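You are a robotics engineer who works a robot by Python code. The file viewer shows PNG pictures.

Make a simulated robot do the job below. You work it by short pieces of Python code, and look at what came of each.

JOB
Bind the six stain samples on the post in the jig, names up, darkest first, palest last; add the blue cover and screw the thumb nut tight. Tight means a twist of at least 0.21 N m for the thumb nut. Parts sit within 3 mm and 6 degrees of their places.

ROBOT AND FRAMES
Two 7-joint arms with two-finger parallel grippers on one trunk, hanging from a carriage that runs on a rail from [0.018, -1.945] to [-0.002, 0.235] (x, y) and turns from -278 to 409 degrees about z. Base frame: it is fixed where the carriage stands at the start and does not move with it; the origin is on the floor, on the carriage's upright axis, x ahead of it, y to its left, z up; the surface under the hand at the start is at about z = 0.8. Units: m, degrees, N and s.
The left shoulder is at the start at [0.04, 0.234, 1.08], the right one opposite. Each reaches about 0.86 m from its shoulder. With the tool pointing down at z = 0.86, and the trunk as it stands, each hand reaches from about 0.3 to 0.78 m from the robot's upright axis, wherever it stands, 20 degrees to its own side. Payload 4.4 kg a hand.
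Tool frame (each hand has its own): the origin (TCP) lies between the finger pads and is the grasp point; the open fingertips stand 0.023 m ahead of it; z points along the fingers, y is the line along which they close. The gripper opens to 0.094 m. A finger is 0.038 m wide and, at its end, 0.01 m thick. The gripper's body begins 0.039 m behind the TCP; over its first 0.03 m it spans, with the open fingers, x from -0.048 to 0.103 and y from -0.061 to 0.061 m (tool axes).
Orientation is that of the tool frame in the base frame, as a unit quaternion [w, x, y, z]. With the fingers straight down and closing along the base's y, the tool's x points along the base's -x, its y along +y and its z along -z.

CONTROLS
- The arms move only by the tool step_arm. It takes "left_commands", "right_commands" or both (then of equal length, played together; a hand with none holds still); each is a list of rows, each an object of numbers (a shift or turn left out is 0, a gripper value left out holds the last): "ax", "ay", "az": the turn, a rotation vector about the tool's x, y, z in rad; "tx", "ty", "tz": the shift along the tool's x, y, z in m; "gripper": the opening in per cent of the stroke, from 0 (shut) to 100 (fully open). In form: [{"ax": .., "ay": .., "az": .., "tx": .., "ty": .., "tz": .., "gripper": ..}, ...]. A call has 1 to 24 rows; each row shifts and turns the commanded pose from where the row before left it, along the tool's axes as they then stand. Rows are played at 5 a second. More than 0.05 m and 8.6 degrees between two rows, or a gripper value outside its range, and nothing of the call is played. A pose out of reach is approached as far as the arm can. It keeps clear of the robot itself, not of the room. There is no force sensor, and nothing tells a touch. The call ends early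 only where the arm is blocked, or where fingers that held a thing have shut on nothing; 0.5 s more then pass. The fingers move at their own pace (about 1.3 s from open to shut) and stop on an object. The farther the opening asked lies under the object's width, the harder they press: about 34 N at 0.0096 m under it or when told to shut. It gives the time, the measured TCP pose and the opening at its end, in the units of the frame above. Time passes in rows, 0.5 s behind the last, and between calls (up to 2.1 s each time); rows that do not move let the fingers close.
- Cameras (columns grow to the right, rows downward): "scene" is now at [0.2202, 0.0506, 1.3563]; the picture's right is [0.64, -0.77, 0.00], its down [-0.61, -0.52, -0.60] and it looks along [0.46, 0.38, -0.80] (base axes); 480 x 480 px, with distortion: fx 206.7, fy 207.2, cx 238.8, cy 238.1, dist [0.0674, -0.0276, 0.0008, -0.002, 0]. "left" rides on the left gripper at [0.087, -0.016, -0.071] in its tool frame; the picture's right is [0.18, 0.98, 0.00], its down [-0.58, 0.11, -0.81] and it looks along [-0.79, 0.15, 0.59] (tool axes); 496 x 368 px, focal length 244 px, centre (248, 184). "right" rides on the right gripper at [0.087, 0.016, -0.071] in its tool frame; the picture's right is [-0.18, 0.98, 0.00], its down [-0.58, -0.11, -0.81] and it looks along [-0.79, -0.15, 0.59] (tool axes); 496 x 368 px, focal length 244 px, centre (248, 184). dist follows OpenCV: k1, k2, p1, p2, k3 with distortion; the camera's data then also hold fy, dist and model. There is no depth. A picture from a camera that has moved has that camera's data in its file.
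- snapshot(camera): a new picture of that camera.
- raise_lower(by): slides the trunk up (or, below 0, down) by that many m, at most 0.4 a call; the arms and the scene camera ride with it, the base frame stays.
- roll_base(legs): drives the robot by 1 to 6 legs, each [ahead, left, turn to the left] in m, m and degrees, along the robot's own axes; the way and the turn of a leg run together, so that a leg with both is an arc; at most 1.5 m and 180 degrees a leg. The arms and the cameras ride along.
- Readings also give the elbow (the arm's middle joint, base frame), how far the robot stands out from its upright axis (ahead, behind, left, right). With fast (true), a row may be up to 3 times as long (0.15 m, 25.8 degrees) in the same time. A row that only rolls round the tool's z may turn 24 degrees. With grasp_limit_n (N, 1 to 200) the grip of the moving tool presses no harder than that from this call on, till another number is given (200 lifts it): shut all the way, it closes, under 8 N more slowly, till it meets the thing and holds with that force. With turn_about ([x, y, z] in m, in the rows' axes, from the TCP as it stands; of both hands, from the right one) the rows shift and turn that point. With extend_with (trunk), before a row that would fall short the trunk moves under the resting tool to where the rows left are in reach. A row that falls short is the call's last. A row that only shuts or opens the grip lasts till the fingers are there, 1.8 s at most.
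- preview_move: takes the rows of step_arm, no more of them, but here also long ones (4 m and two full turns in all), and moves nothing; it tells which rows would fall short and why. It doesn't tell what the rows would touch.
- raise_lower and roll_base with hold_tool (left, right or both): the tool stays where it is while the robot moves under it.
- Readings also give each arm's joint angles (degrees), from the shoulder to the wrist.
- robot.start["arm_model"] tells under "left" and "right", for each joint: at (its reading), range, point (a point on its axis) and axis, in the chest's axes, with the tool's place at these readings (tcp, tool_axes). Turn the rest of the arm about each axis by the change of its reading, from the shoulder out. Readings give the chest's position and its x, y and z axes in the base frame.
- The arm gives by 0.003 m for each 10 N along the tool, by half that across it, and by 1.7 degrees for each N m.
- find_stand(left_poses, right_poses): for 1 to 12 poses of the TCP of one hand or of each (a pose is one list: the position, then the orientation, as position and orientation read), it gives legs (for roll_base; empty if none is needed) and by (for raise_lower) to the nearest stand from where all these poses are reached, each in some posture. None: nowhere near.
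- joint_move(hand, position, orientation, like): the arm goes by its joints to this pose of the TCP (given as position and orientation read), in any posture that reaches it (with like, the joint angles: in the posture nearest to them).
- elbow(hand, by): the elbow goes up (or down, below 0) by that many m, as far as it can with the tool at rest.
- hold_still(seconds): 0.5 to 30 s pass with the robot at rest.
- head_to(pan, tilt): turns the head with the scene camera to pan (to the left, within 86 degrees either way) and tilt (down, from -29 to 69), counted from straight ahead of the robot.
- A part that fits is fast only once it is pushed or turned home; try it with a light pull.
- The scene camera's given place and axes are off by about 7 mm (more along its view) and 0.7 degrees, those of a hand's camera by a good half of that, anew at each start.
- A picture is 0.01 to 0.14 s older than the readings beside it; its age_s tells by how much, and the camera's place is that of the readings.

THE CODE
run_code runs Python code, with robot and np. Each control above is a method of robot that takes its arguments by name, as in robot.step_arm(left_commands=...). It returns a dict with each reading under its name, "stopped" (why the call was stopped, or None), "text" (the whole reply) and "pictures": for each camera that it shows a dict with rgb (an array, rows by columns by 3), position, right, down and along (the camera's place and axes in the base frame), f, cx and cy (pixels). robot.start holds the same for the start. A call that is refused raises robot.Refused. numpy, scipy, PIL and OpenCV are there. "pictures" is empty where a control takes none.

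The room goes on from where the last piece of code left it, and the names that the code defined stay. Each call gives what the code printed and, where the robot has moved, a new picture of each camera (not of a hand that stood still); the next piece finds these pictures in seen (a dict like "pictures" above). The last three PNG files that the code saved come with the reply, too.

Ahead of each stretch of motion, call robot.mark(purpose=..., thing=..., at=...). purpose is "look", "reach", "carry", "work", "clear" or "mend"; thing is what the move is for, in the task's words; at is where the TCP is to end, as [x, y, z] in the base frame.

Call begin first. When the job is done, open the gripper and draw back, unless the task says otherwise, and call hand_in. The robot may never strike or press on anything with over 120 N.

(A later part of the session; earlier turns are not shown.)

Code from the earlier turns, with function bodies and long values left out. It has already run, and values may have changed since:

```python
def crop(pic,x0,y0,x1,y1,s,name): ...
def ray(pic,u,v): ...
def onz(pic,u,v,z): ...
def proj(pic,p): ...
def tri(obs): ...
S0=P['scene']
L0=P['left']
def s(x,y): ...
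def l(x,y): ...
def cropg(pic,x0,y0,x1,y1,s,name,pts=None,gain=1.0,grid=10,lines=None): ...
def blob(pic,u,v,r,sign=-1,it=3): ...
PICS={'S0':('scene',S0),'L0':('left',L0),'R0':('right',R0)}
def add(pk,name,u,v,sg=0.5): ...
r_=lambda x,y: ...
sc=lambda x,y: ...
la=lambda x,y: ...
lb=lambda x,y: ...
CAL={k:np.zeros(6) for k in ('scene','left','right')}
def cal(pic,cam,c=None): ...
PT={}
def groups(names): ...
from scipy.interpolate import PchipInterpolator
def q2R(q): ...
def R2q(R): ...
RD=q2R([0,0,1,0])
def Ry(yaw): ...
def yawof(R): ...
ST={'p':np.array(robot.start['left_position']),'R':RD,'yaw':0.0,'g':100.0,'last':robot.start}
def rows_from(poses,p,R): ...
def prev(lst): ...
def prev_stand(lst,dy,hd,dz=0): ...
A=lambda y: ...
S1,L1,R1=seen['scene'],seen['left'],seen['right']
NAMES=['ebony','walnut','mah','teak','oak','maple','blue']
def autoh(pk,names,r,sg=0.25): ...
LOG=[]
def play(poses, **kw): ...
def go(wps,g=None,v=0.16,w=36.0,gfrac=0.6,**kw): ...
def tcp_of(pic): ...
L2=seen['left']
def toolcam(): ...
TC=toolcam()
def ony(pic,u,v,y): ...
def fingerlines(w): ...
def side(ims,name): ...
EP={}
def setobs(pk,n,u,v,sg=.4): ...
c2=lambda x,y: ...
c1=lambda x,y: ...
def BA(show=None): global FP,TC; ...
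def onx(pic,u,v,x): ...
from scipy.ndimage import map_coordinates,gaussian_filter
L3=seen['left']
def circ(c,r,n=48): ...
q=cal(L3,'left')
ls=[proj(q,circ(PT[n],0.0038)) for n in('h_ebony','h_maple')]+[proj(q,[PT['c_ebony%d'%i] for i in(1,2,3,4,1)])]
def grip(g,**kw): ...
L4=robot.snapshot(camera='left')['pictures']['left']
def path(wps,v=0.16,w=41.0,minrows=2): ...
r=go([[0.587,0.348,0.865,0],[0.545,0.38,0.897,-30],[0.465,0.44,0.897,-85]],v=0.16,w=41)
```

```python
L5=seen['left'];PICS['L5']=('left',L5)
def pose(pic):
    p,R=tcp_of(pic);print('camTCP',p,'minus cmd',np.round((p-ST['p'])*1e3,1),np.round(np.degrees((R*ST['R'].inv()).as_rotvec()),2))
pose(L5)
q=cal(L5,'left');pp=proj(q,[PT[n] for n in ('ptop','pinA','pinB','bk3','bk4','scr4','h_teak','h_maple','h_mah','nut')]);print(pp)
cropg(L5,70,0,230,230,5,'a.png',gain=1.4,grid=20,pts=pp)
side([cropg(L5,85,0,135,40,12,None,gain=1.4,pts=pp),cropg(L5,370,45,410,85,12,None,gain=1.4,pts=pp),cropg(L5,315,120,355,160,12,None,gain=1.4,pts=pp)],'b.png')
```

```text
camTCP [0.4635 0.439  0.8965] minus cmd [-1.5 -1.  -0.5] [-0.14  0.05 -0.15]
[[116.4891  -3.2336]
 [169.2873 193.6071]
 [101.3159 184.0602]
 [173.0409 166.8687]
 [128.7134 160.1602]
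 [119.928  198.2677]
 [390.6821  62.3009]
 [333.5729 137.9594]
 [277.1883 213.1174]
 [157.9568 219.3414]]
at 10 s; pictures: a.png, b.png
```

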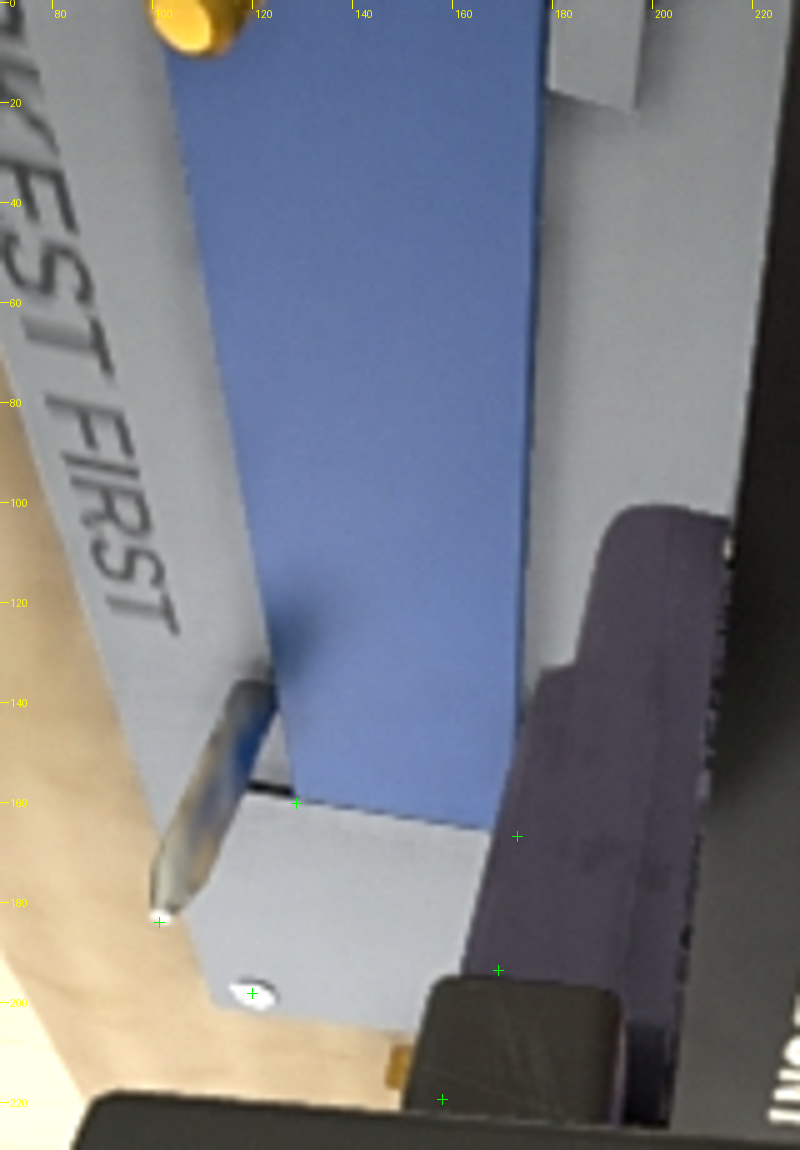

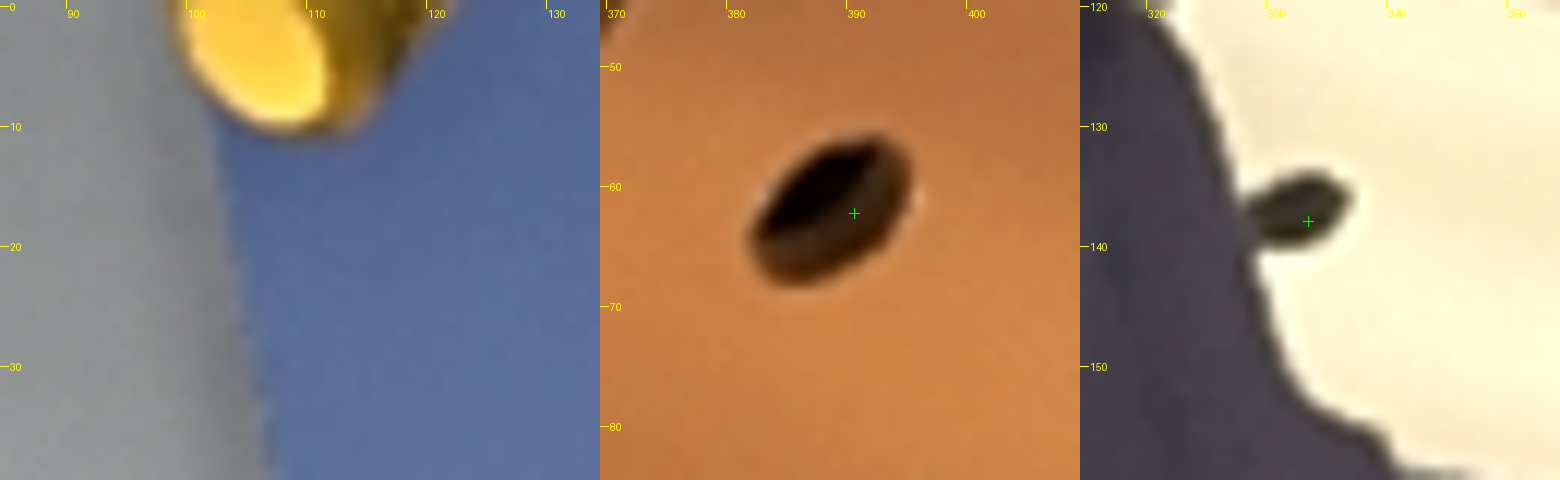

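```python
setobs('L5','ptop',105.8,3.6,.6);setobs('L0','ptop',247.1,58.6,.7);setobs('L5','h_teak',231/12+369.5,210/12+44.5,.3);setobs('L5','h_maple',216/12+314.5,212/12+119.5,.5)
c5=lambda x,y:(x/5+69.5,y/5-.5)
setobs('L5','pinB',*c5(160,917),.5);setobs('L5','bk4',*c5(297,799),.8);setobs('L5','scr4',*c5(252,994),.6)
BA(('p','bk','scr','nut','h_'))
q=cal(L5,'left',CAL['left']+EP['L5']);z=PT['bk1'][2]
print([onz(q,*c5(*p),z) for p in [(168,60),(267,650),(535,100),(517,700)]])
q0=cal(L0,'left',CAL['left']+EP['L0']);print('post base',onz(q0,246.6,40.5,z))
print('post top width',onz(q,99.3,2,PT['ptop'][2]),onz(q,112,6,PT['ptop'][2]))
```

```text
scene [-0.2125 -0.6971 -0.397 ] [ 0.002  -0.0017 -0.0054] sd [0.2389 0.2109 0.1579] [0.0025 0.0028 0.0021]
left [-0.0458  0.6489 -0.057 ] [-0.0038 -0.0008  0.0026] sd [0.097  0.1021 0.1029] [0.0003 0.0006 0.0007]
right [ 0.0146 -0.1644 -0.1429] [-0.0026 -0.0014  0.0003] sd [0.2155 0.1937 0.2061] [0.0015 0.0016 0.0018]
bk1 [0.4158 0.492  0.8113] [0.0009 0.0008 0.0013]
bk2 [0.3755 0.4922 0.8113] [0.0008 0.0007 0.0013]
bk3 [0.4174 0.327  0.8114] [0.0009 0.0008 0.0013]
bk4 [0.3773 0.3263 0.8113] [0.0009 0.0013 0.0013]
h_blue [0.5418 0.2222 0.8204] [0.0007 0.0005 0.001 ]
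h_ebony [0.5419 0.3465 0.8218] [0.0005 0.0003 0.0009]
h_mah [0.5411 0.2853 0.8218] [0.0005 0.0004 0.0009]
h_maple [0.5396 0.4109 0.8217] [0.0004 0.0003 0.0009]
h_oak [0.5375 0.5993 0.8218] [0.0007 0.0006 0.0009]
h_teak [0.5389 0.4736 0.8218] [0.0004 0.0004 0.0009]
h_walnut [0.5384 0.5363 0.8218] [0.0006 0.0005 0.0009]
nut [0.4031 0.2217 0.8173] [0.0008 0.0008 0.0014]
pinA [0.4218 0.3497 0.8562] [0.0008 0.0007 0.0011]
pinB [0.3723 0.3493 0.8562] [0.0006 0.0006 0.001 ]
ptop [0.3959 0.4749 0.857 ] [0.0006 0.0006 0.0012]
scr1 [0.4333 0.5219 0.8094] [0.001  0.0009 0.0013]
scr2 [0.3575 0.5211 0.8094] [0.0007 0.0008 0.0013]
scr3 [0.4357 0.248  0.8094] [0.0009 0.0009 0.0013]
scr4 [0.3593 0.2479 0.8094] [0.0009 0.0014 0.0012]
FP [0.0185 0.0012 0.0223] cost 30.281819303883356 [('L0', 'c_blue3', array([-0.7,  0.9])), ('L1', 'c_maple3', array([-0.5,  0.9]))]
[array([0.3765, 0.4506, 0.8113]), array([0.3765, 0.364 , 0.8113]), array([0.415 , 0.4576, 0.8113]), array([0.4163, 0.3636, 0.8113])]
post base [0.3961 0.4754 0.8113]
post top width [0.3937 0.4747 0.857 ] [0.398  0.4746 0.857 ]
at 10 s; pictures: none, as the robot has not moved
```

```python
r=go([[0.426,0.433,0.887,-89.35]],v=0.10)
L6=robot.snapshot(camera='left')['pictures']['left'];PICS['L6']=('left',L6);pose(L6)
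q=cal(L6,'left');pp=proj(q,[PT[n] for n in ('ptop','pinA','pinB','bk3','bk4','scr4','h_teak','h_maple','h_mah','nut')]);print(pp)
def around(pic,uv,r,s,gain=1.4,**kw):
    u,v=int(uv[0]),int(uv[1]);return cropg(pic,u-r,v-r,u+r,v+r,s,None,gain=gain,**kw)
side([around(L6,pp[0],25,12,pts=pp),around(L6,(281,52),25,12,gain=2.5)],'a.png')
side([around(L6,pp[i],20,12,pts=pp) for i in(2,6,7)],'b.png')
```

```text
t 11.6 cmd [0.426 0.433 0.887] -89.35 err mm [-0.9  0.4  0.1] deg [ 0.  0. -0.] w 0.0394 j [-20.5, 75.8, 23.3, 130.2, 81.2, -100.1, -40.3] elb [0.19, 0.6542, 0.9947] stop None
camTCP [0.4257 0.4329 0.8866] minus cmd [-0.3 -0.1 -0.4] [-0.08  0.1   0.04]
[[198.2571  32.7138]
 [224.4678 207.6111]
 [159.8243 201.2537]
 [219.4298 179.0072]
 [177.2469 174.3223]
 [163.6194 211.0631]
 [465.364   64.15  ]
 [391.1994 143.8296]
 [320.4197 220.0512]
 [198.9391 229.7075]]
at 12 s; pictures: scene, left, a.png, b.png
```

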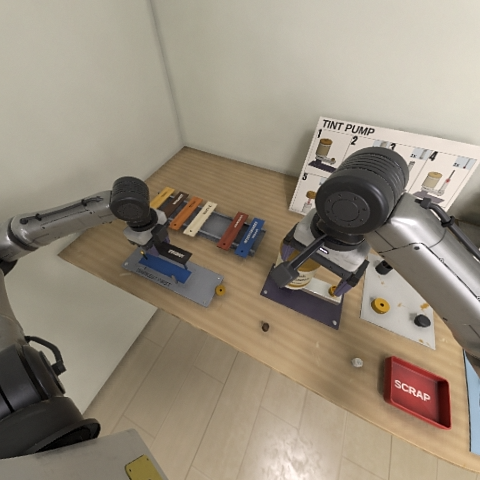

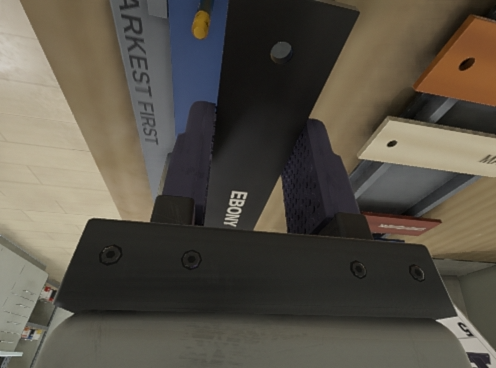

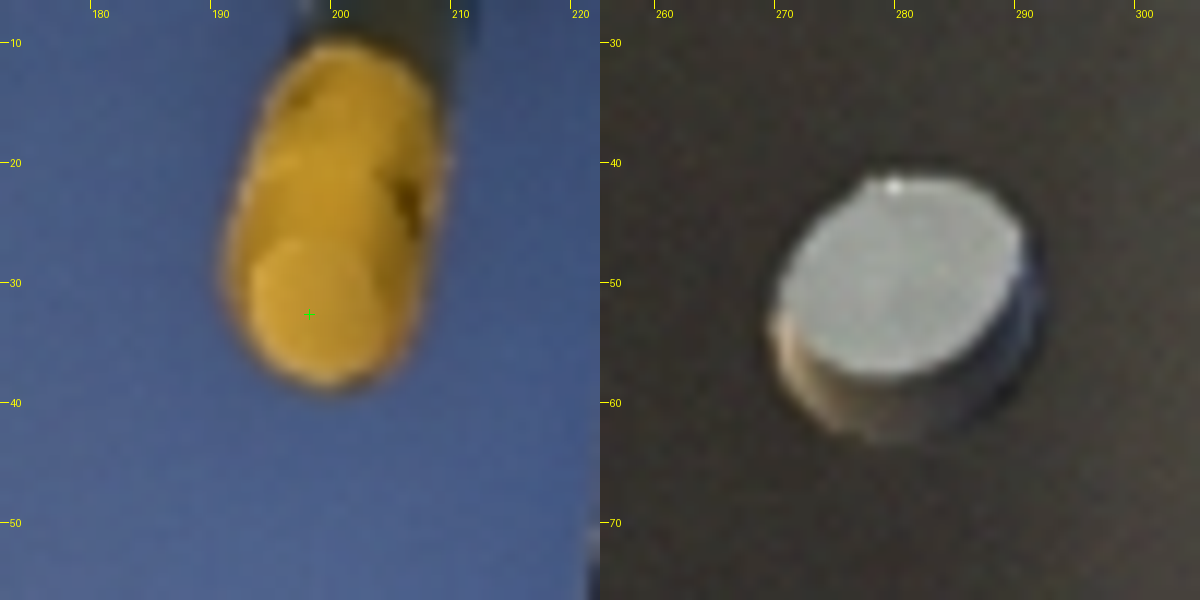

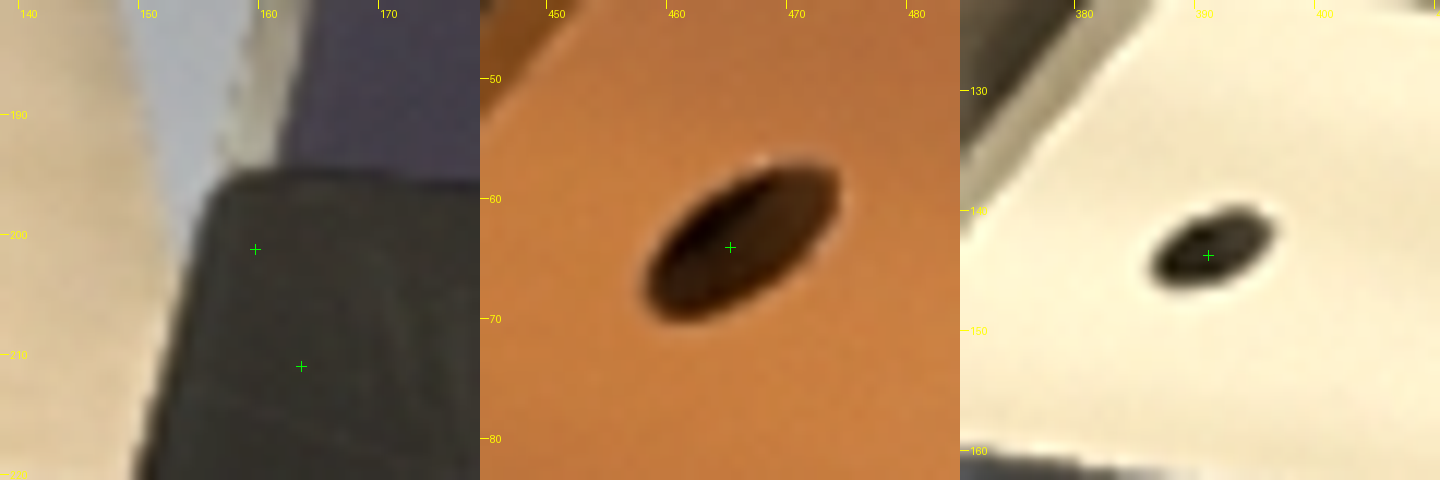

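```python
setobs('L6','ptop',199.0,32.3,.4);setobs('L6','h_teak',466.3,63.7,.3);setobs('L6','h_maple',391.5,143.2,.3)
BA(('p','bk','nut','h_'))
def fithole(pic,cam,c0,r=0.0036,rng=0.003,step=0.0001):
    img=gaussian_filter(np.asarray(pic['rgb']).astype(float),(0.6,0.6,0))
    def score(c,rr):
        a=proj(cam,circ(c,rr-0.0004));b=proj(cam,circ(c,rr+0.0004))
        d=np.stack([map_coordinates(img[...,k],[a[:,1],a[:,0]],order=1,mode='nearest')-map_coordinates(img[...,k],[b[:,1],b[:,0]],order=1,mode='nearest') for k in range(3)],1)
        return np.sqrt(np.linalg.norm(d,axis=1)).mean()
    c=np.array(c0,float)
    for R_,s_ in((rng,0.0004),(0.0005,step)):
        g=np.arange(-R_,R_+1e-9,s_);best=max(((score(c+[x,y,0],r),x,y) for x in g for y in g));c=c+[best[1],best[2],0]
    return c,best[0]
def edge(pic,cam,p0,ax,ts,off,rng=0.003):
    # lateral offsets of the strongest edge along a line p0+t*ax, near lateral offset off
    img=gaussian_filter(np.asarray(pic['rgb']).astype(float),(0.6,0.6,0));ax=np.array(ax,float);n=np.array([-ax[1],ax[0],0]);out=[]
    ss=np.arange(off-rng,off+rng,0.0001)
    for t in ts:
        prof=0
        for dt in(-0.001,0,0.001):
            uv=proj(cam,p0+(t+dt)*ax+ss[:,None]*n)
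            prof=prof+np.stack([map_coordinates(img[...,k],[uv[:,1],uv[:,0]],order=3,mode='nearest') for k in range(3)],1)
        gq=np.linalg.norm(np.gradient(gaussian_filter(prof,(2,0)),axis=0),axis=1);out.append(ss[gq.argmax()])
    return np.array(out)
zt=0.8389-PT['h_ebony'][2]
print('manual',onz(TC,281.0,52.3,zt))
H,sc_=fithole(L6,TC,[0.047,0,zt]);print(H,sc_)
ts=np.array([0.055,0.045,0.035,0.025,-0.04,-0.06,-0.08,-0.095])
print(edge(L6,TC,np.array([0,0,zt]),[1,0,0],ts,0.02)*1e3,edge(L6,TC,np.array([0,0,zt]),[1,0,0],ts,-0.02)*1e3)
p6,R6=tcp_of(L6);print('post in tool',R6.inv().apply(PT['ptop']-p6),onz(TC,199.0,32.3,p6[2]-PT['ptop'][2]))
print('post dia',np.linalg.norm(onz(TC,191,28,0.032)-onz(TC,208,31,0.032)))
for k,e in EP.items():print(k,np.degrees(e[:3]),e[3:])
```

```text
scene [-0.2014 -0.6959 -0.3793] [ 0.002  -0.0015 -0.0052] sd [0.238  0.2101 0.157 ] [0.0025 0.0028 0.0021]
left [-0.0701  0.6542 -0.0335] [-0.0038 -0.0009  0.0027] sd [0.0941 0.0996 0.1001] [0.0003 0.0006 0.0007]
right [ 0.0165 -0.1776 -0.1336] [-0.0026 -0.0014  0.0002] sd [0.2155 0.1941 0.2053] [0.0015 0.0016 0.0018]
bk1 [0.416  0.4921 0.8112] [0.0009 0.0008 0.0013]
bk2 [0.3756 0.4923 0.8113] [0.0007 0.0007 0.0013]
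bk3 [0.4175 0.3271 0.8113] [0.0008 0.0007 0.0013]
bk4 [0.3775 0.3264 0.8112] [0.0008 0.0013 0.0013]
h_blue [0.5419 0.2223 0.8203] [0.0006 0.0005 0.001 ]
h_ebony [0.542  0.3465 0.8217] [0.0004 0.0003 0.0009]
h_mah [0.5411 0.2854 0.8218] [0.0005 0.0004 0.0009]
h_maple [0.5398 0.411  0.8216] [0.0003 0.0003 0.0008]
h_oak [0.5378 0.5994 0.8217] [0.0006 0.0005 0.0009]
h_teak [0.5391 0.4736 0.8218] [0.0003 0.0003 0.0008]
h_walnut [0.5386 0.5364 0.8217] [0.0005 0.0005 0.0009]
nut [0.4032 0.2218 0.8172] [0.0007 0.0008 0.0014]
pinA [0.4219 0.3497 0.8561] [0.0008 0.0007 0.001 ]
pinB [0.3724 0.3494 0.8561] [0.0005 0.0006 0.001 ]
ptop [0.3961 0.4749 0.857 ] [0.0004 0.0005 0.0011]
FP [0.0185 0.0011 0.0223] cost 31.139534405712997 [('L0', 'c_blue3', array([-0.7,  0.9])), ('L1', 'c_maple3', array([-0.5,  0.9]))]
manual [0.0468 0.0001 0.0172]
[ 0.0468 -0.0001  0.0172] 5.764037216378711
[20.1 20.1 20.  20.  19.7 19.6 19.5 20.1] [-19.6 -19.6 -19.7 -19.8 -19.7 -19.7 -19.7 -22.6]
post in tool [ 0.0424 -0.029   0.0296] [ 0.0425 -0.0289  0.0296]
post dia 0.006283319783495565
L0 [-0.0118  0.0446 -0.0065] [0.0002 0.     0.0002]
L1 [ 0.0022 -0.0196  0.0038] [-0.0002  0.0001 -0.0001]
L2 [ 0.0191 -0.008   0.0185] [ 0.0002 -0.0003  0.0001]
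R0 [ 0.0118 -0.0101 -0.0174] [-0.0001 -0.0002 -0.    ]
R1 [-0.0111  0.0027  0.0117] [0.0001 0.0001 0.    ]
S0 [ 0.02    0.0067 -0.013 ] [ 0.0001 -0.0001  0.    ]
S1 [-0.0228 -0.0143  0.0083] [-0.0001  0.0001 -0.0001]
L3 [ 0.0055  0.0039 -0.0102] [-0.0001 -0.     -0.0001]
L5 [-0.0056  0.0169  0.0069] [ 0.0003  0.0002 -0.0002]
L6 [-0.0166 -0.0066  0.0029] [-0.0001  0.0001  0.    ]
at 12 s; pictures: none, as the robot has not moved
```

```python
JY=-89.45
r=go([[0.400,0.4288,0.8855,JY],[0.3970,0.4284,0.8808,JY]],v=0.07)
def snap(): return robot.snapshot(camera='left')['pictures']['left']
def overpost(H,gain=2.0,name='a.png',th=0.004):
    L=snap();pose(L);p,R=tcp_of(L);pt=R.inv().apply(PT['ptop']-p)
    print('post - hole in tool mm',np.round((pt-H)*1e3,2))
    uv=proj(TC,H)[0]
    side([around(L,uv,25,12,gain=gain),around(L,uv,25,12,gain=gain,lines=[proj(TC,circ(H,0.0036)),proj(TC,circ([H[0],H[1],pt[2]],0.0021))])],name)
    return L
H=np.array([0.0468,0.0001,0.0172])
L7=overpost(H)
```

```text
t 12.8 cmd [0.397  0.4284 0.8808] -89.45 err mm [-0.3 -0.5  0.4] deg [0.  0.  0.1] w 0.0394 j [-26.9, 72.2, 30.0, 135.5, 80.2, -102.5, -38.6] elb [0.1712, 0.6535, 0.9766] stop None
camTCP [0.3959 0.4279 0.8804] minus cmd [-1.1 -0.5 -0.4] [-0.03 -0.05  0.21]
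post - hole in tool mm [0.22 0.71 6.17]
at 13 s; pictures: scene, left, a.png
```

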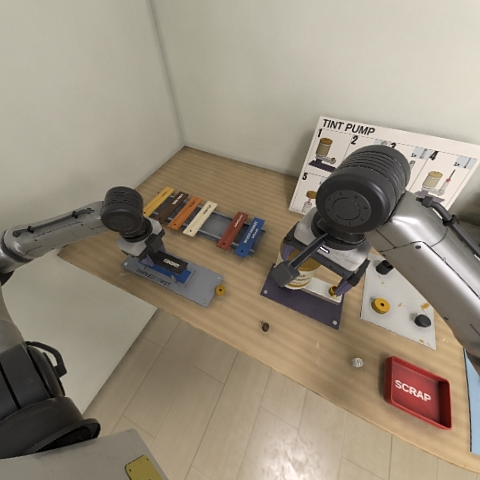

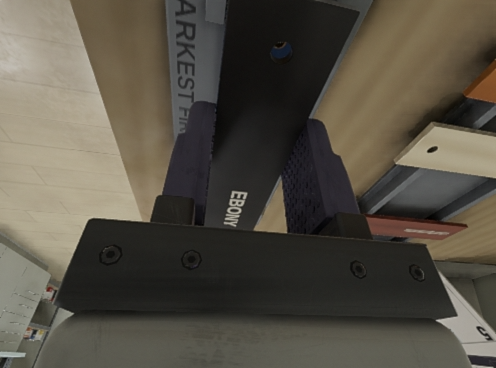

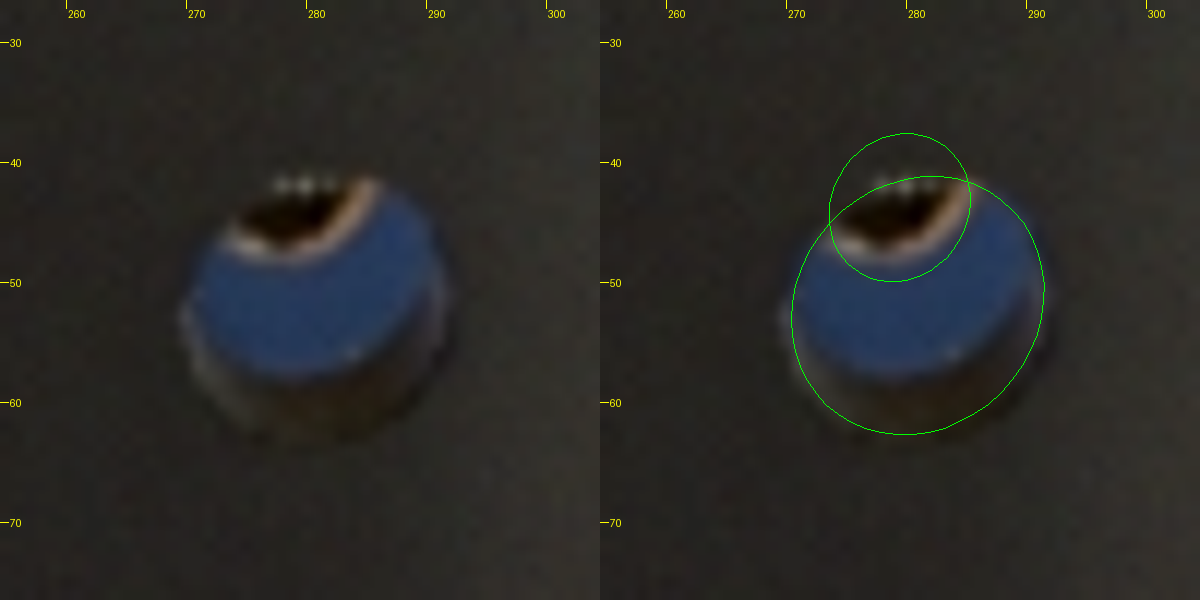

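```python
JY=-89.6
r=go([[0.3973,0.4289,0.8790,JY],[0.3973,0.4289,0.868,JY]],v=0.025)
L8=overpost(H)
print(fithole(L8,TC,H,rng=0.0012))
```

```text
t 14.2 cmd [0.3973 0.4289 0.868 ] -89.6 err mm [-1.5 -1.7 -0.4] deg [-0.16  0.16 -0.24] w 0.0394 j [-27.6, 71.7, 28.3, 135.0, 78.1, -100.9, -39.7] elb [0.168, 0.6583, 0.9753] stop None
camTCP [0.3966 0.4287 0.8672] minus cmd [-0.7 -0.2 -0.8] [-0.01  0.05 -0.2 ]
post - hole in tool mm [-0.65 -0.45 -6.97]
(array([ 0.0458, -0.0003,  0.0172]), np.float64(8.009973840007271))
at 14 s; pictures: scene, left, a.png
```

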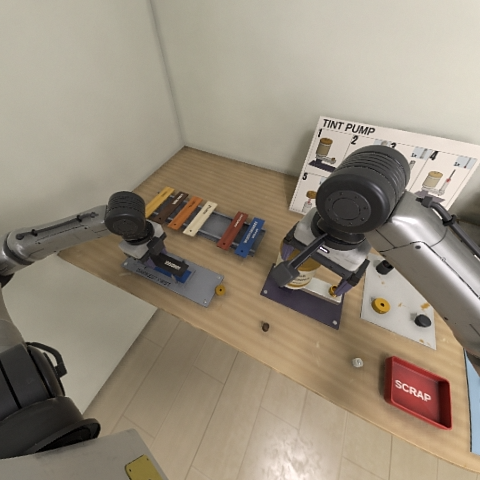

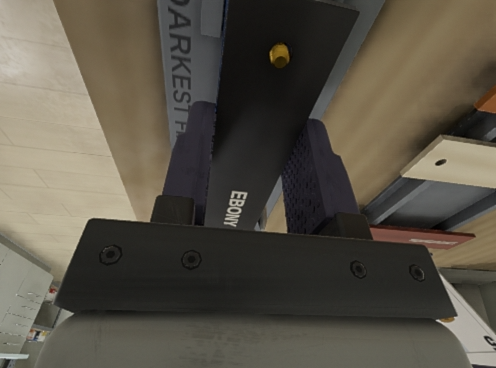

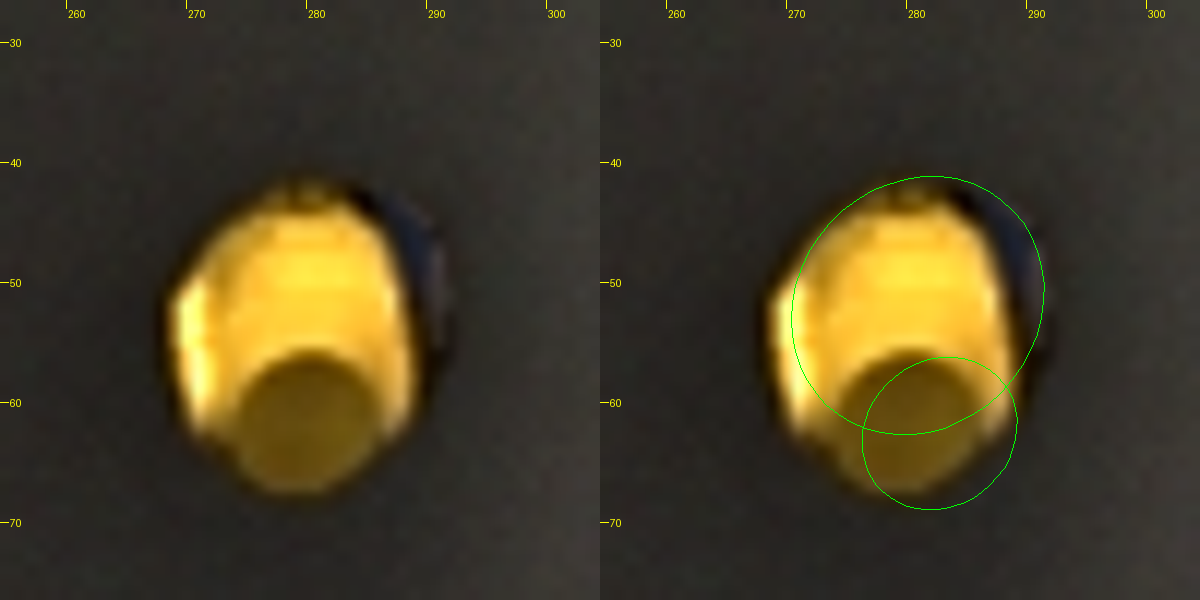

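```python
JY=-89.5;JX=(0.3967,0.4288)
r=go([[*JX,0.862,JY],[*JX,0.8340,JY]],v=0.05)
L9=snap();pose(L9)
cropg(L9,150,0,400,240,4,'a.png',gain=2.2,grid=20)
S9=robot.snapshot(camera='scene')['pictures']['scene'];cropg(S9,110,215,235,315,9,'b.png',gain=1.4)
```

```text
t 15.7 cmd [0.3967 0.4288 0.834 ] -89.5 err mm [ 0.6 -0.1  1.8] deg [-0.81 -0.   -0.34] w 0.0394 j [-29.0, 69.9, 24.3, 133.9, 73.6, -97.1, -41.2] elb [0.1591, 0.6522, 0.9636] stop None
camTCP [0.3963 0.4287 0.835 ] minus cmd [-0.4 -0.1  1. ] [-0.78  0.04 -0.27]
at 16 s; pictures: scene, left, a.png, b.png
```

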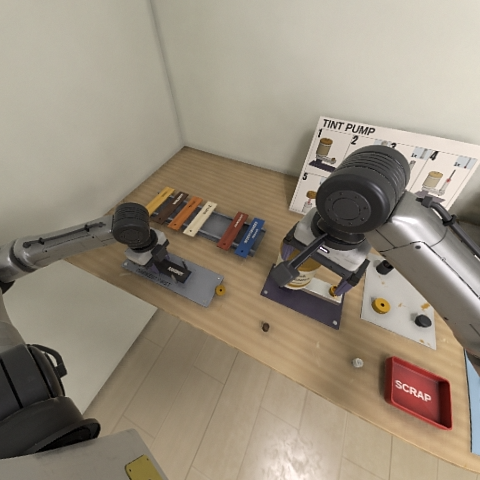

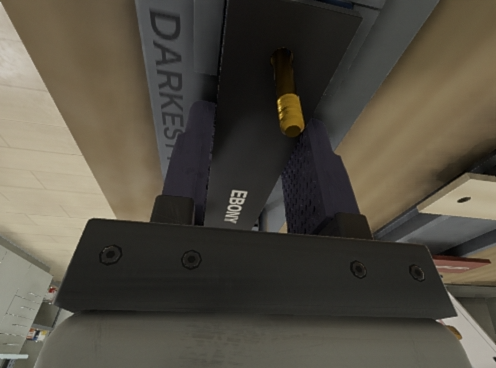

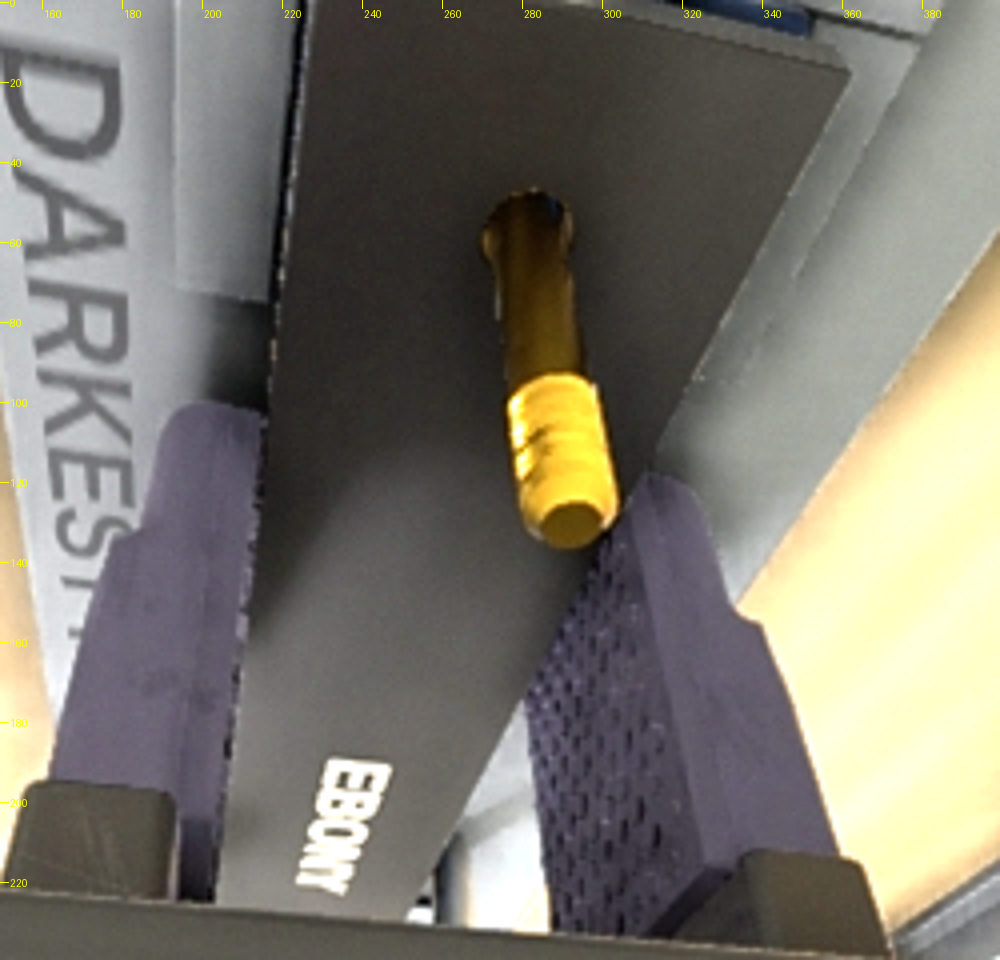

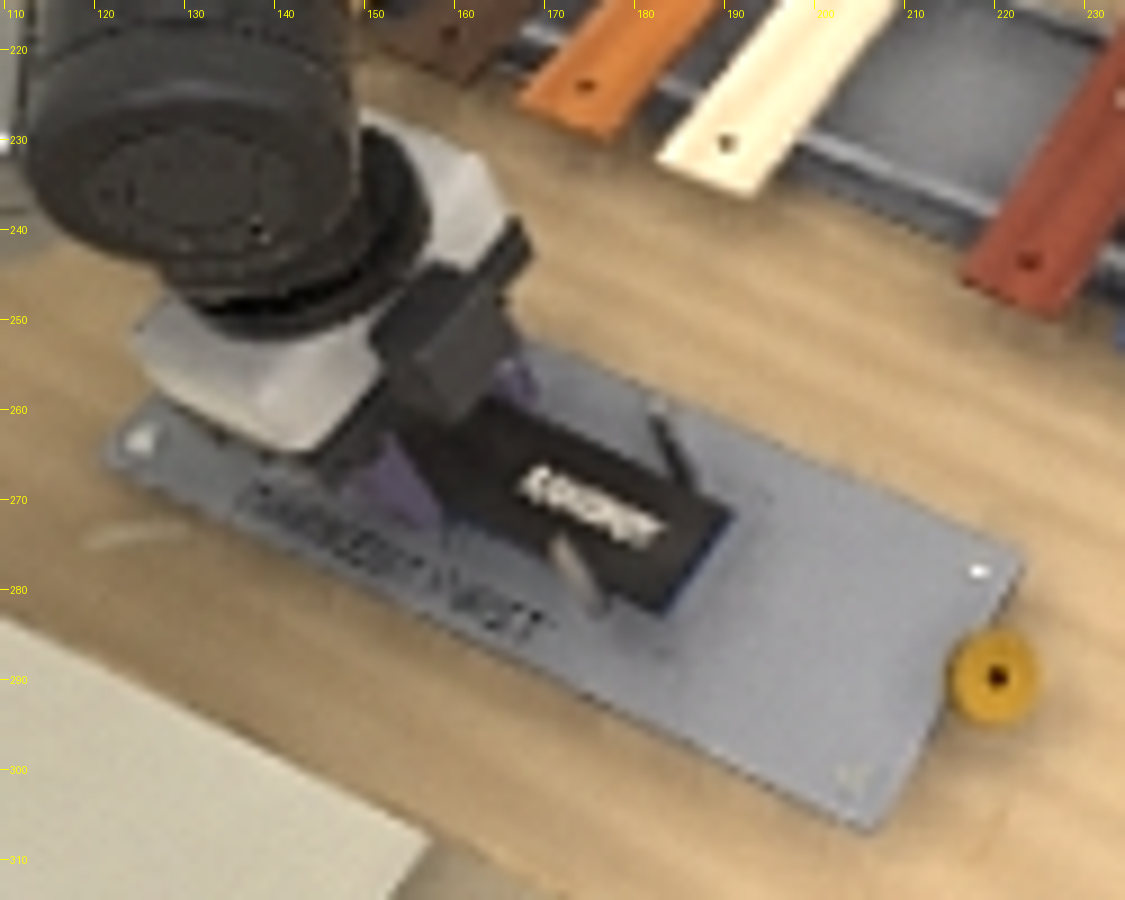

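```python
robot.mark(purpose="clear",thing="ebony stain sample",at=[0.40,0.43,0.895])
r=grip(56)
L10=snap();pose(L10)
cropg(L10,150,0,400,240,4,'a.png',gain=2.2,grid=20)
```

```text
t 16.5 cmd [0.3967 0.4288 0.834 ] -89.5 err mm [ 0.4 -1.1  1.6] deg [-0.32 -0.   -0.18] w 0.0532 j [-28.9, 70.3, 23.7, 134.0, 73.1, -97.0, -40.7] elb [0.1608, 0.6557, 0.9647] stop None
camTCP [0.3948 0.4288 0.8341] minus cmd [-1.9 -0.   0.1] [-0.19 -0.05 -0.07]
at 17 s; pictures: scene, left, a.png
```

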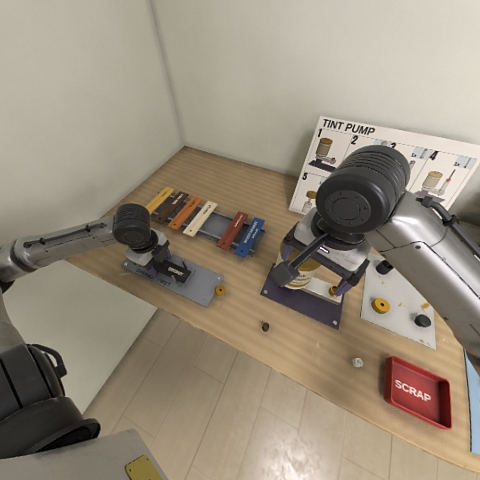

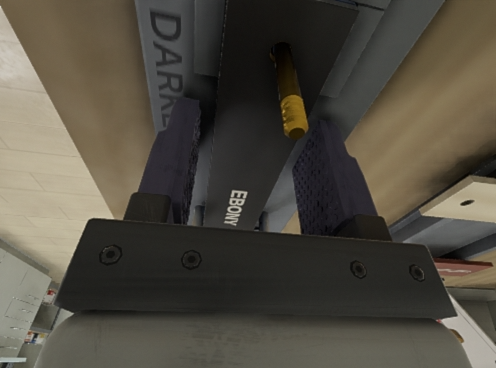

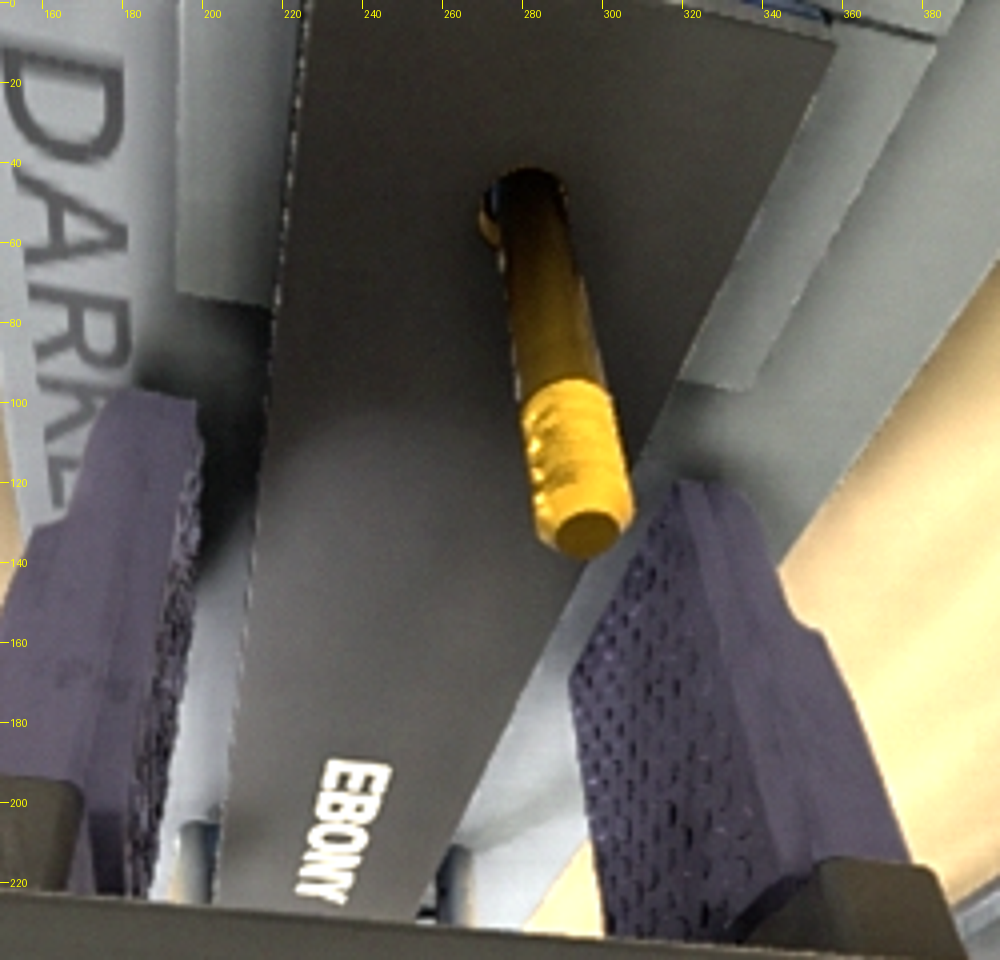

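```python
PICS['L10']=('left',L10);PICS['L8']=('left',L8)
setobs('L10','ptop',587/4+149.5,533/4-.5,.5);setobs('L8','ptop',304/12+255.5,422/12+26.5,.4)
BA(('p','bk','nut','h_'))
for k in('L5','L6','L8','L10'):print(k,np.degrees(EP[k][:3]),EP[k][3:])
p,R=tcp_of(L10);print('post in tool',onz(TC,296.3,132.8,p[2]-PT['ptop'][2]))
q=cal(L10,'left',CAL['left']+EP['L10'])
print('thread bottom',ony(q,566/4+149.5,380/4-.5,PT['ptop'][1]+0.003))
for z in(0.017,0.018,0.019,0.02):
    print(z,edge(L10,TC,np.array([0,0,z]),[1,0,0],[0.055,0.04,0.03,-0.04,-0.06],0.02)*1e3,edge(L10,TC,np.array([0,0,z]),[1,0,0],[0.055,0.04,0.03,-0.04,-0.06],-0.02)*1e3,onz(TC,280.5,52.5,z))
q1=cal(L1,'left',CAL['left']+EP['L1']);q2=cal(L2,'left',CAL['left']+EP['L2'])
YAW={}
for n in NAMES[1:]:
    h=PT['h_'+n];out=[]
    for L_,q_ in((L1,q1),):
        ts=np.array([-0.01,0,0.03,0.05,0.07,0.09,0.13,0.14])
        for sg in(1,-1):
            e=edge(L_,q_,h,[1,0,0],ts,sg*0.02,0.005);k=np.polyfit(ts,e,1);print(n,sg,np.round(e*1e3,1),round(np.degrees(k[0]),2))
for c,y,r in LOG:print(c,y,np.round((np.array(r['left_position'])-c)*1e3,1),r['chest position'])
```

```text
scene [-0.1938 -0.6934 -0.3708] [ 0.002  -0.0014 -0.0054] sd [0.237  0.21   0.1561] [0.0025 0.0028 0.0021]
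left [-0.0629  0.6393 -0.0224] [-0.0038 -0.0009  0.0027] sd [0.0941 0.1003 0.0973] [0.0003 0.0006 0.0006]
right [ 0.017  -0.1845 -0.1284] [-0.0027 -0.0015  0.0002] sd [0.2158 0.1946 0.2052] [0.0015 0.0016 0.0018]
bk1 [0.4159 0.4922 0.811 ] [0.0008 0.0008 0.0013]
bk2 [0.3756 0.4924 0.811 ] [0.0007 0.0007 0.0013]
bk3 [0.4174 0.3271 0.8111] [0.0008 0.0007 0.0013]
bk4 [0.3774 0.3264 0.811 ] [0.0008 0.0013 0.0013]
h_blue [0.5419 0.2222 0.8201] [0.0006 0.0005 0.001 ]
h_ebony [0.542  0.3465 0.8216] [0.0004 0.0003 0.0009]
h_mah [0.5411 0.2854 0.8216] [0.0005 0.0004 0.0008]
h_maple [0.5398 0.4111 0.8215] [0.0003 0.0003 0.0008]
h_oak [0.5378 0.5995 0.8215] [0.0006 0.0005 0.0009]
h_teak [0.5391 0.4738 0.8216] [0.0003 0.0003 0.0008]
h_walnut [0.5386 0.5365 0.8215] [0.0005 0.0004 0.0009]
nut [0.403  0.2218 0.817 ] [0.0007 0.0008 0.0014]
pinA [0.4219 0.3497 0.8559] [0.0008 0.0007 0.001 ]
pinB [0.3723 0.3494 0.8559] [0.0005 0.0006 0.0009]
ptop [0.3959 0.4748 0.8561] [0.0003 0.0005 0.001 ]
FP [0.0185 0.0011 0.0223] cost 33.478101538825534 [('L0', 'c_blue3', array([-0.7,  0.9])), ('L0', 'ptop', array([-1. , -0.3])), ('L1', 'c_maple3', array([-0.5,  0.9]))]
L5 [-0.0004  0.0149  0.0083] [ 0.0003  0.     -0.0002]
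L6 [-0.0113 -0.0112  0.0065] [-0.0002 -0.0001 -0.0001]
L8 [-0.0128 -0.0081 -0.0023] [-0.0003  0.0004  0.0002]
L10 [-0.0017  0.0091  0.0023] [ 0.0005  0.0001 -0.0001]
post in tool [ 0.0458  0.001  -0.022 ]
thread bottom [0.3947 0.4778 0.8445]
0.017 [19.7 19.5 19.7 19.4 22.1] [-20.7 -19.7 -20.2 -20.3 -20.6] [ 0.0468 -0.      0.017 ]
0.018 [20.2 20.  20.1 19.9 19.7] [-19.7 -19.6 -20.3 -20.4 -22.6] [0.0464 0.0002 0.018 ]
0.019 [20.6 20.5 20.5 20.3 20.2] [-20.8 -19.7 -20.4 -20.5 -22.6] [0.0459 0.0004 0.019 ]
0.02 [21.  20.9 21.  20.8 20.7] [-20.8 -19.7 -20.4 -19.4 -22.6] [0.0455 0.0006 0.02  ]
walnut 1 [20.  20.5 20.5 20.9 20.6 21.2 21.4 21.3] 0.46
walnut -1 [-20.1 -20.7 -20.9 -20.1 -21.3 -19.3 -19.5 -19.1] 0.51
mah 1 [19.9 20.7 20.6 20.8 20.8 22.6 21.3 24.3] 1.14
mah -1 [-20.5 -20.1 -15.9 -15.5 -19.3 -21.1 -17.1 -19.4] 0.19
teak 1 [19.9 20.5 20.7 20.7 21.  21.3 21.4 21. ] 0.42
teak -1 [-20.3 -20.2 -19.7 -19.9 -19.4 -19.5 -18.8 -18.9] 0.55
oak 1 [19.8 20.1 20.2 20.6 20.8 20.9 15.5 15.6] -1.63
oak -1 [-21.6 -20.  -19.9 -20.2 -20.4 -20.  -19.9 -19.1] 0.5
maple 1 [20.4 20.6 20.9 21.1 21.  21.2 21.2 21.2] 0.28
maple -1 [-20.2 -20.4 -20.1 -19.7 -19.7 -19.6 -19.  -18.9] 0.54
blue 1 [20.  21.8 22.  23.3 16.5 15.9 24.5 24.4] 0.76
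blue -1 [-19.5 -20.4 -20.  -20.8 -19.2 -19.1 -15.5 -15.5] 1.8
[0.556 0.352 0.905] 1.7763568394002505e-15 [-2.1 -0.1  1.9] [-0.001, 0.0848, 1.0802]
[0.5903 0.347  0.838 ] 1.2 [-1.9 -0.3 -0.2] [-0.001, 0.0846, 1.0802]
[0.5903 0.347  0.838 ] 1.2 [-1.7 -0.5  0. ] [-0.0009, 0.0847, 1.0802]
[0.465 0.44  0.897] -85.0 [-2.1 -0.8  1.4] [-0.001, 0.0839, 1.0816]
[0.426 0.433 0.887] -89.35 [-0.9  0.4  0.1] [-0.0012, 0.0839, 1.0816]
[0.397  0.4284 0.8808] -89.45 [-0.3 -0.5  0.4] [0.0, 0.0846, 1.0797]
[0.3973 0.4289 0.868 ] -89.6 [-1.5 -1.7 -0.4] [-0.0002, 0.0847, 1.0796]
[0.3967 0.4288 0.834 ] -89.5 [ 0.6 -0.1  1.8] [0.0001, 0.0849, 1.0797]
[0.3967 0.4288 0.834 ] -89.5 [ 0.4 -1.1  1.6] [0.0001, 0.0847, 1.0796]
at 17 s; pictures: none, as the robot has not moved
```

```python
Sc=cal(S0,'scene')
print(onz(Sc,75,386,0),onz(Sc,178,289,0),onz(Sc,125,338,0))
print(tri([(cal(S0,'scene'),234,100),(cal(S1,'scene'),176,103)]))
print(ST['last']['stands out'])
for c,y,r in LOG:print(r['left_elbow'],r['stands out'])
prev([[0.40,0.43,0.89,-89],[0.5868,0.5364,0.875,0.5],[0.5868,0.5364,0.838,0.5],[0.40,0.43,0.89,-89],[0.586,0.5995,0.875,0.5],[0.586,0.5995,0.838,0.5]])
```

```text
[-0.3053  0.734   0.    ] [0.3755 0.7449 0.    ] [-0.0171  0.7431  0.    ]
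(array([0.8648, 0.6297, 1.0423]), [np.float64(0.004105539226898805), np.float64(0.004105539226898378)])
[0.499, 0.094, 0.672, 0.306]
[0.3426, 0.5464, 1.2261] [0.524, 0.094, 0.618, 0.306]
[0.3882, 0.511, 1.1947] [0.56, 0.094, 0.597, 0.306]
[0.3882, 0.511, 1.1947] [0.56, 0.094, 0.597, 0.306]
[0.2193, 0.656, 1.0578] [0.499, 0.094, 0.68, 0.306]
[0.19, 0.6542, 0.9947] [0.499, 0.094, 0.679, 0.306]
[0.1712, 0.6535, 0.9766] [0.499, 0.094, 0.675, 0.306]
[0.168, 0.6583, 0.9753] [0.499, 0.094, 0.675, 0.306]
[0.1591, 0.6522, 0.9636] [0.499, 0.094, 0.672, 0.306]
[0.1608, 0.6557, 0.9647] [0.499, 0.094, 0.672, 0.306]
every row is in reach
at 17 s; pictures: scene
```

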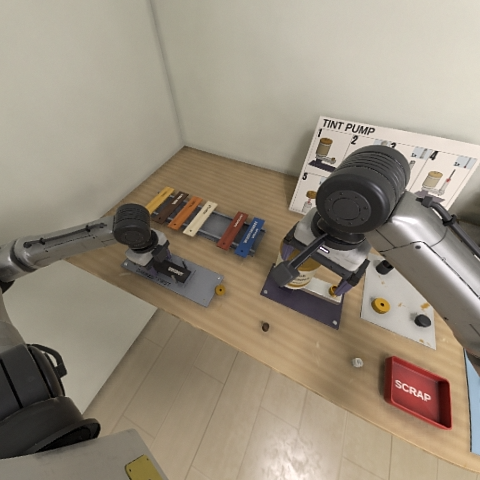

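```python
robot.mark(purpose="clear",thing="ebony stain sample",at=[0.405,0.429,0.892])
r=go([[0.3972,0.4288,0.86,JY],[0.405,0.429,0.892,-86]],v=0.14)
La=snap();pose(La);pa=tcp_of(La)[0]-ST['p'];ra=np.array(r['left_position'])-ST['p']
robot.mark(purpose="reach",thing="walnut stain sample",at=[0.586,0.537,0.839])
r=robot.roll_base(legs=[[0.0106,-0.0386,0]],hold_tool='left')
print(r['text']);ST['last']=r
Lb=snap();pose(Lb)
```

```text
t 17.7 cmd [0.405 0.429 0.892] -86.0 err mm [-0.1 -1.1  1.2] deg [ 0.25 -0.07 -0.19] w 0.0532 j [-24.8, 74.4, 29.1, 134.3, 81.9, -102.5, -35.0] elb [0.1796, 0.6581, 0.9881] stop None
camTCP [0.4043 0.4288 0.8911] minus cmd [-0.7 -0.2 -0.9] [ 0.37 -0.   -0.17]
t: 19.6
left_position: [0.4048, 0.4263, 0.891]
left_orientation: [-0.001, 0.683, 0.73, 0.002]
left_grip_width: 0.0532
left_joint angles: [-28.3, 67.5, 37.7, 131.2, 79.3, -108.5, -44.3]
left_elbow: [0.1538, 0.6149, 0.9598]
right_position: [0.447, -0.0096, 1.045]
right_orientation: [0.0, 0.13, 0.992, 0.0]
right_grip_width: 0.0941
right_joint angles: [86.4, 3.8, -64.7, 95.5, 88.6, -115.2, 90.6]
right_elbow: [0.3412, -0.2852, 1.0694]
trunk travel left (down, up): [-0.216, 0.554]
robot x, y, heading: [-0.0022, 0.0451, -14.9]
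stands out: [0.499, 0.094, 0.666, 0.306]
chest position: [-0.0006, 0.0442, 1.079]
chest axes: [[0.9663, -0.2574, 0.0003], [0.2574, 0.9663, -0.0001], [-0.0002, 0.0002, 1.0]]
head pan, tilt: [40.1, 53.3]
camTCP [0.4053 0.4271 0.8913] minus cmd [ 0.3 -1.9 -0.7] [ 0.33 -0.06 -0.22]
at 20 s; pictures: scene, right, left
```

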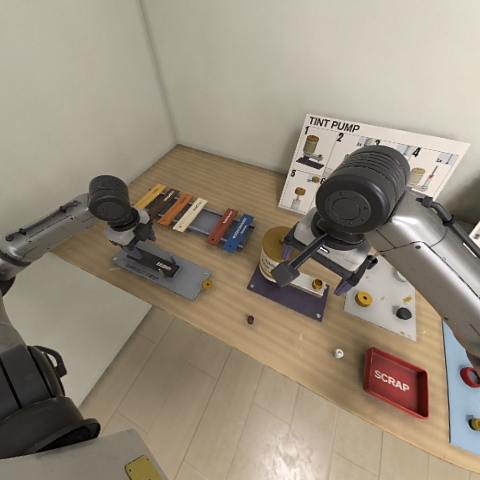

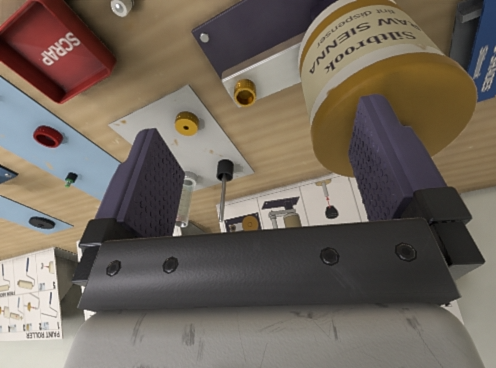

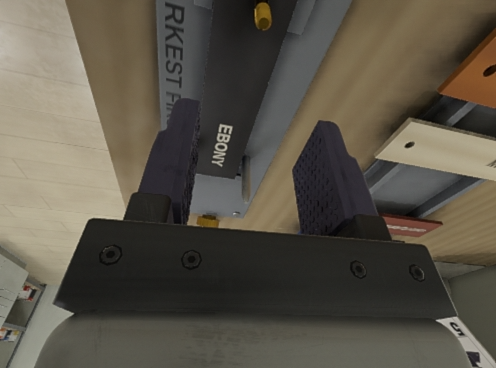

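```python
ims=[]
for L_ in(La,Lb):
    q=cal(L_,'left');ims.append(around(L_,proj(q,PT['ptop'])[0],22,12,lines=[proj(q,circ(PT['ptop'],0.002))]))
side(ims,'b.png')
ST['p']=ST['p']+[0.0007,-0.0017,0]
def reach(n,yaw,off=(0,0,0),d=0.0468,z=0.8385,first=[]):
    h=PT['h_'+n];a=np.radians(yaw);t=np.array([h[0]+d*np.cos(a),h[1]+d*np.sin(a),z])+off
    robot.mark(purpose="reach",thing=THING[n],at=[float(x) for x in t])
    s0=np.array(first[-1][:3]) if first else ST['p']
    m=t+(s0-t)*0.12
    return go(first+[[m[0],m[1],0.892,yaw-10],[t[0],t[1],0.862,yaw],[*t,yaw]],v=0.15)
THING=dict(ebony='ebony stain sample',walnut='walnut stain sample',mah='mahogany stain sample',teak='teak stain sample',oak='oak stain sample',maple='maple stain sample',blue='blue cover')
def inhand(L,zt,name='a.png',gain=1.8,x0=0.0468):
    Hh,sc_=fithole(L,TC,[x0,0,zt],rng=0.004)
    ts=np.array([0.052,0.04,0.028,-0.035,-0.05,-0.07])
    e1=edge(L,TC,np.array([0,Hh[1],zt]),[1,0,0],ts,0.02,0.002)+Hh[1];e2=edge(L,TC,np.array([0,Hh[1],zt]),[1,0,0],ts,-0.02,0.002)+Hh[1]
    print('hole',np.round(Hh*1e3,2),round(sc_,1),'edges',np.round(e1*1e3,1),np.round(e2*1e3,1))
    if name: side([cropg(L,170,0,380,230,3,None,gain=gain,grid=20),around(L,proj(TC,Hh)[0],25,12,gain=gain,lines=[proj(TC,circ(Hh,0.0036))])],name)
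    return Hh
r=reach('walnut',0.5,off=(0.001,0,0))
L=snap();pose(L);zt=tcp_of(L)[0][2]-PT['h_walnut'][2];H=inhand(L,zt)
```

```text
t 22.9 cmd [0.5864 0.5369 0.8385] 0.5 err mm [ 0.9 -0.2 -1.2] deg [ 0.23  0.   -0.39] w 0.0532 j [-46.4, 107.3, 17.9, 83.3, 106.6, -62.7, 13.8] elb [0.2939, 0.5748, 1.1424] stop None
camTCP [0.5855 0.5371 0.8383] minus cmd [-0.9  0.2 -0.2] [ 0.39 -0.06 -0.35]
hole [47.5  -0.4  16.75] 5.1 edges [20.  20.  20.  20.5 20.8 20.1] [-20.  -19.9 -20.2 -20.  -20.2 -19.4]
at 23 s; pictures: scene, left, b.png, a.png
```

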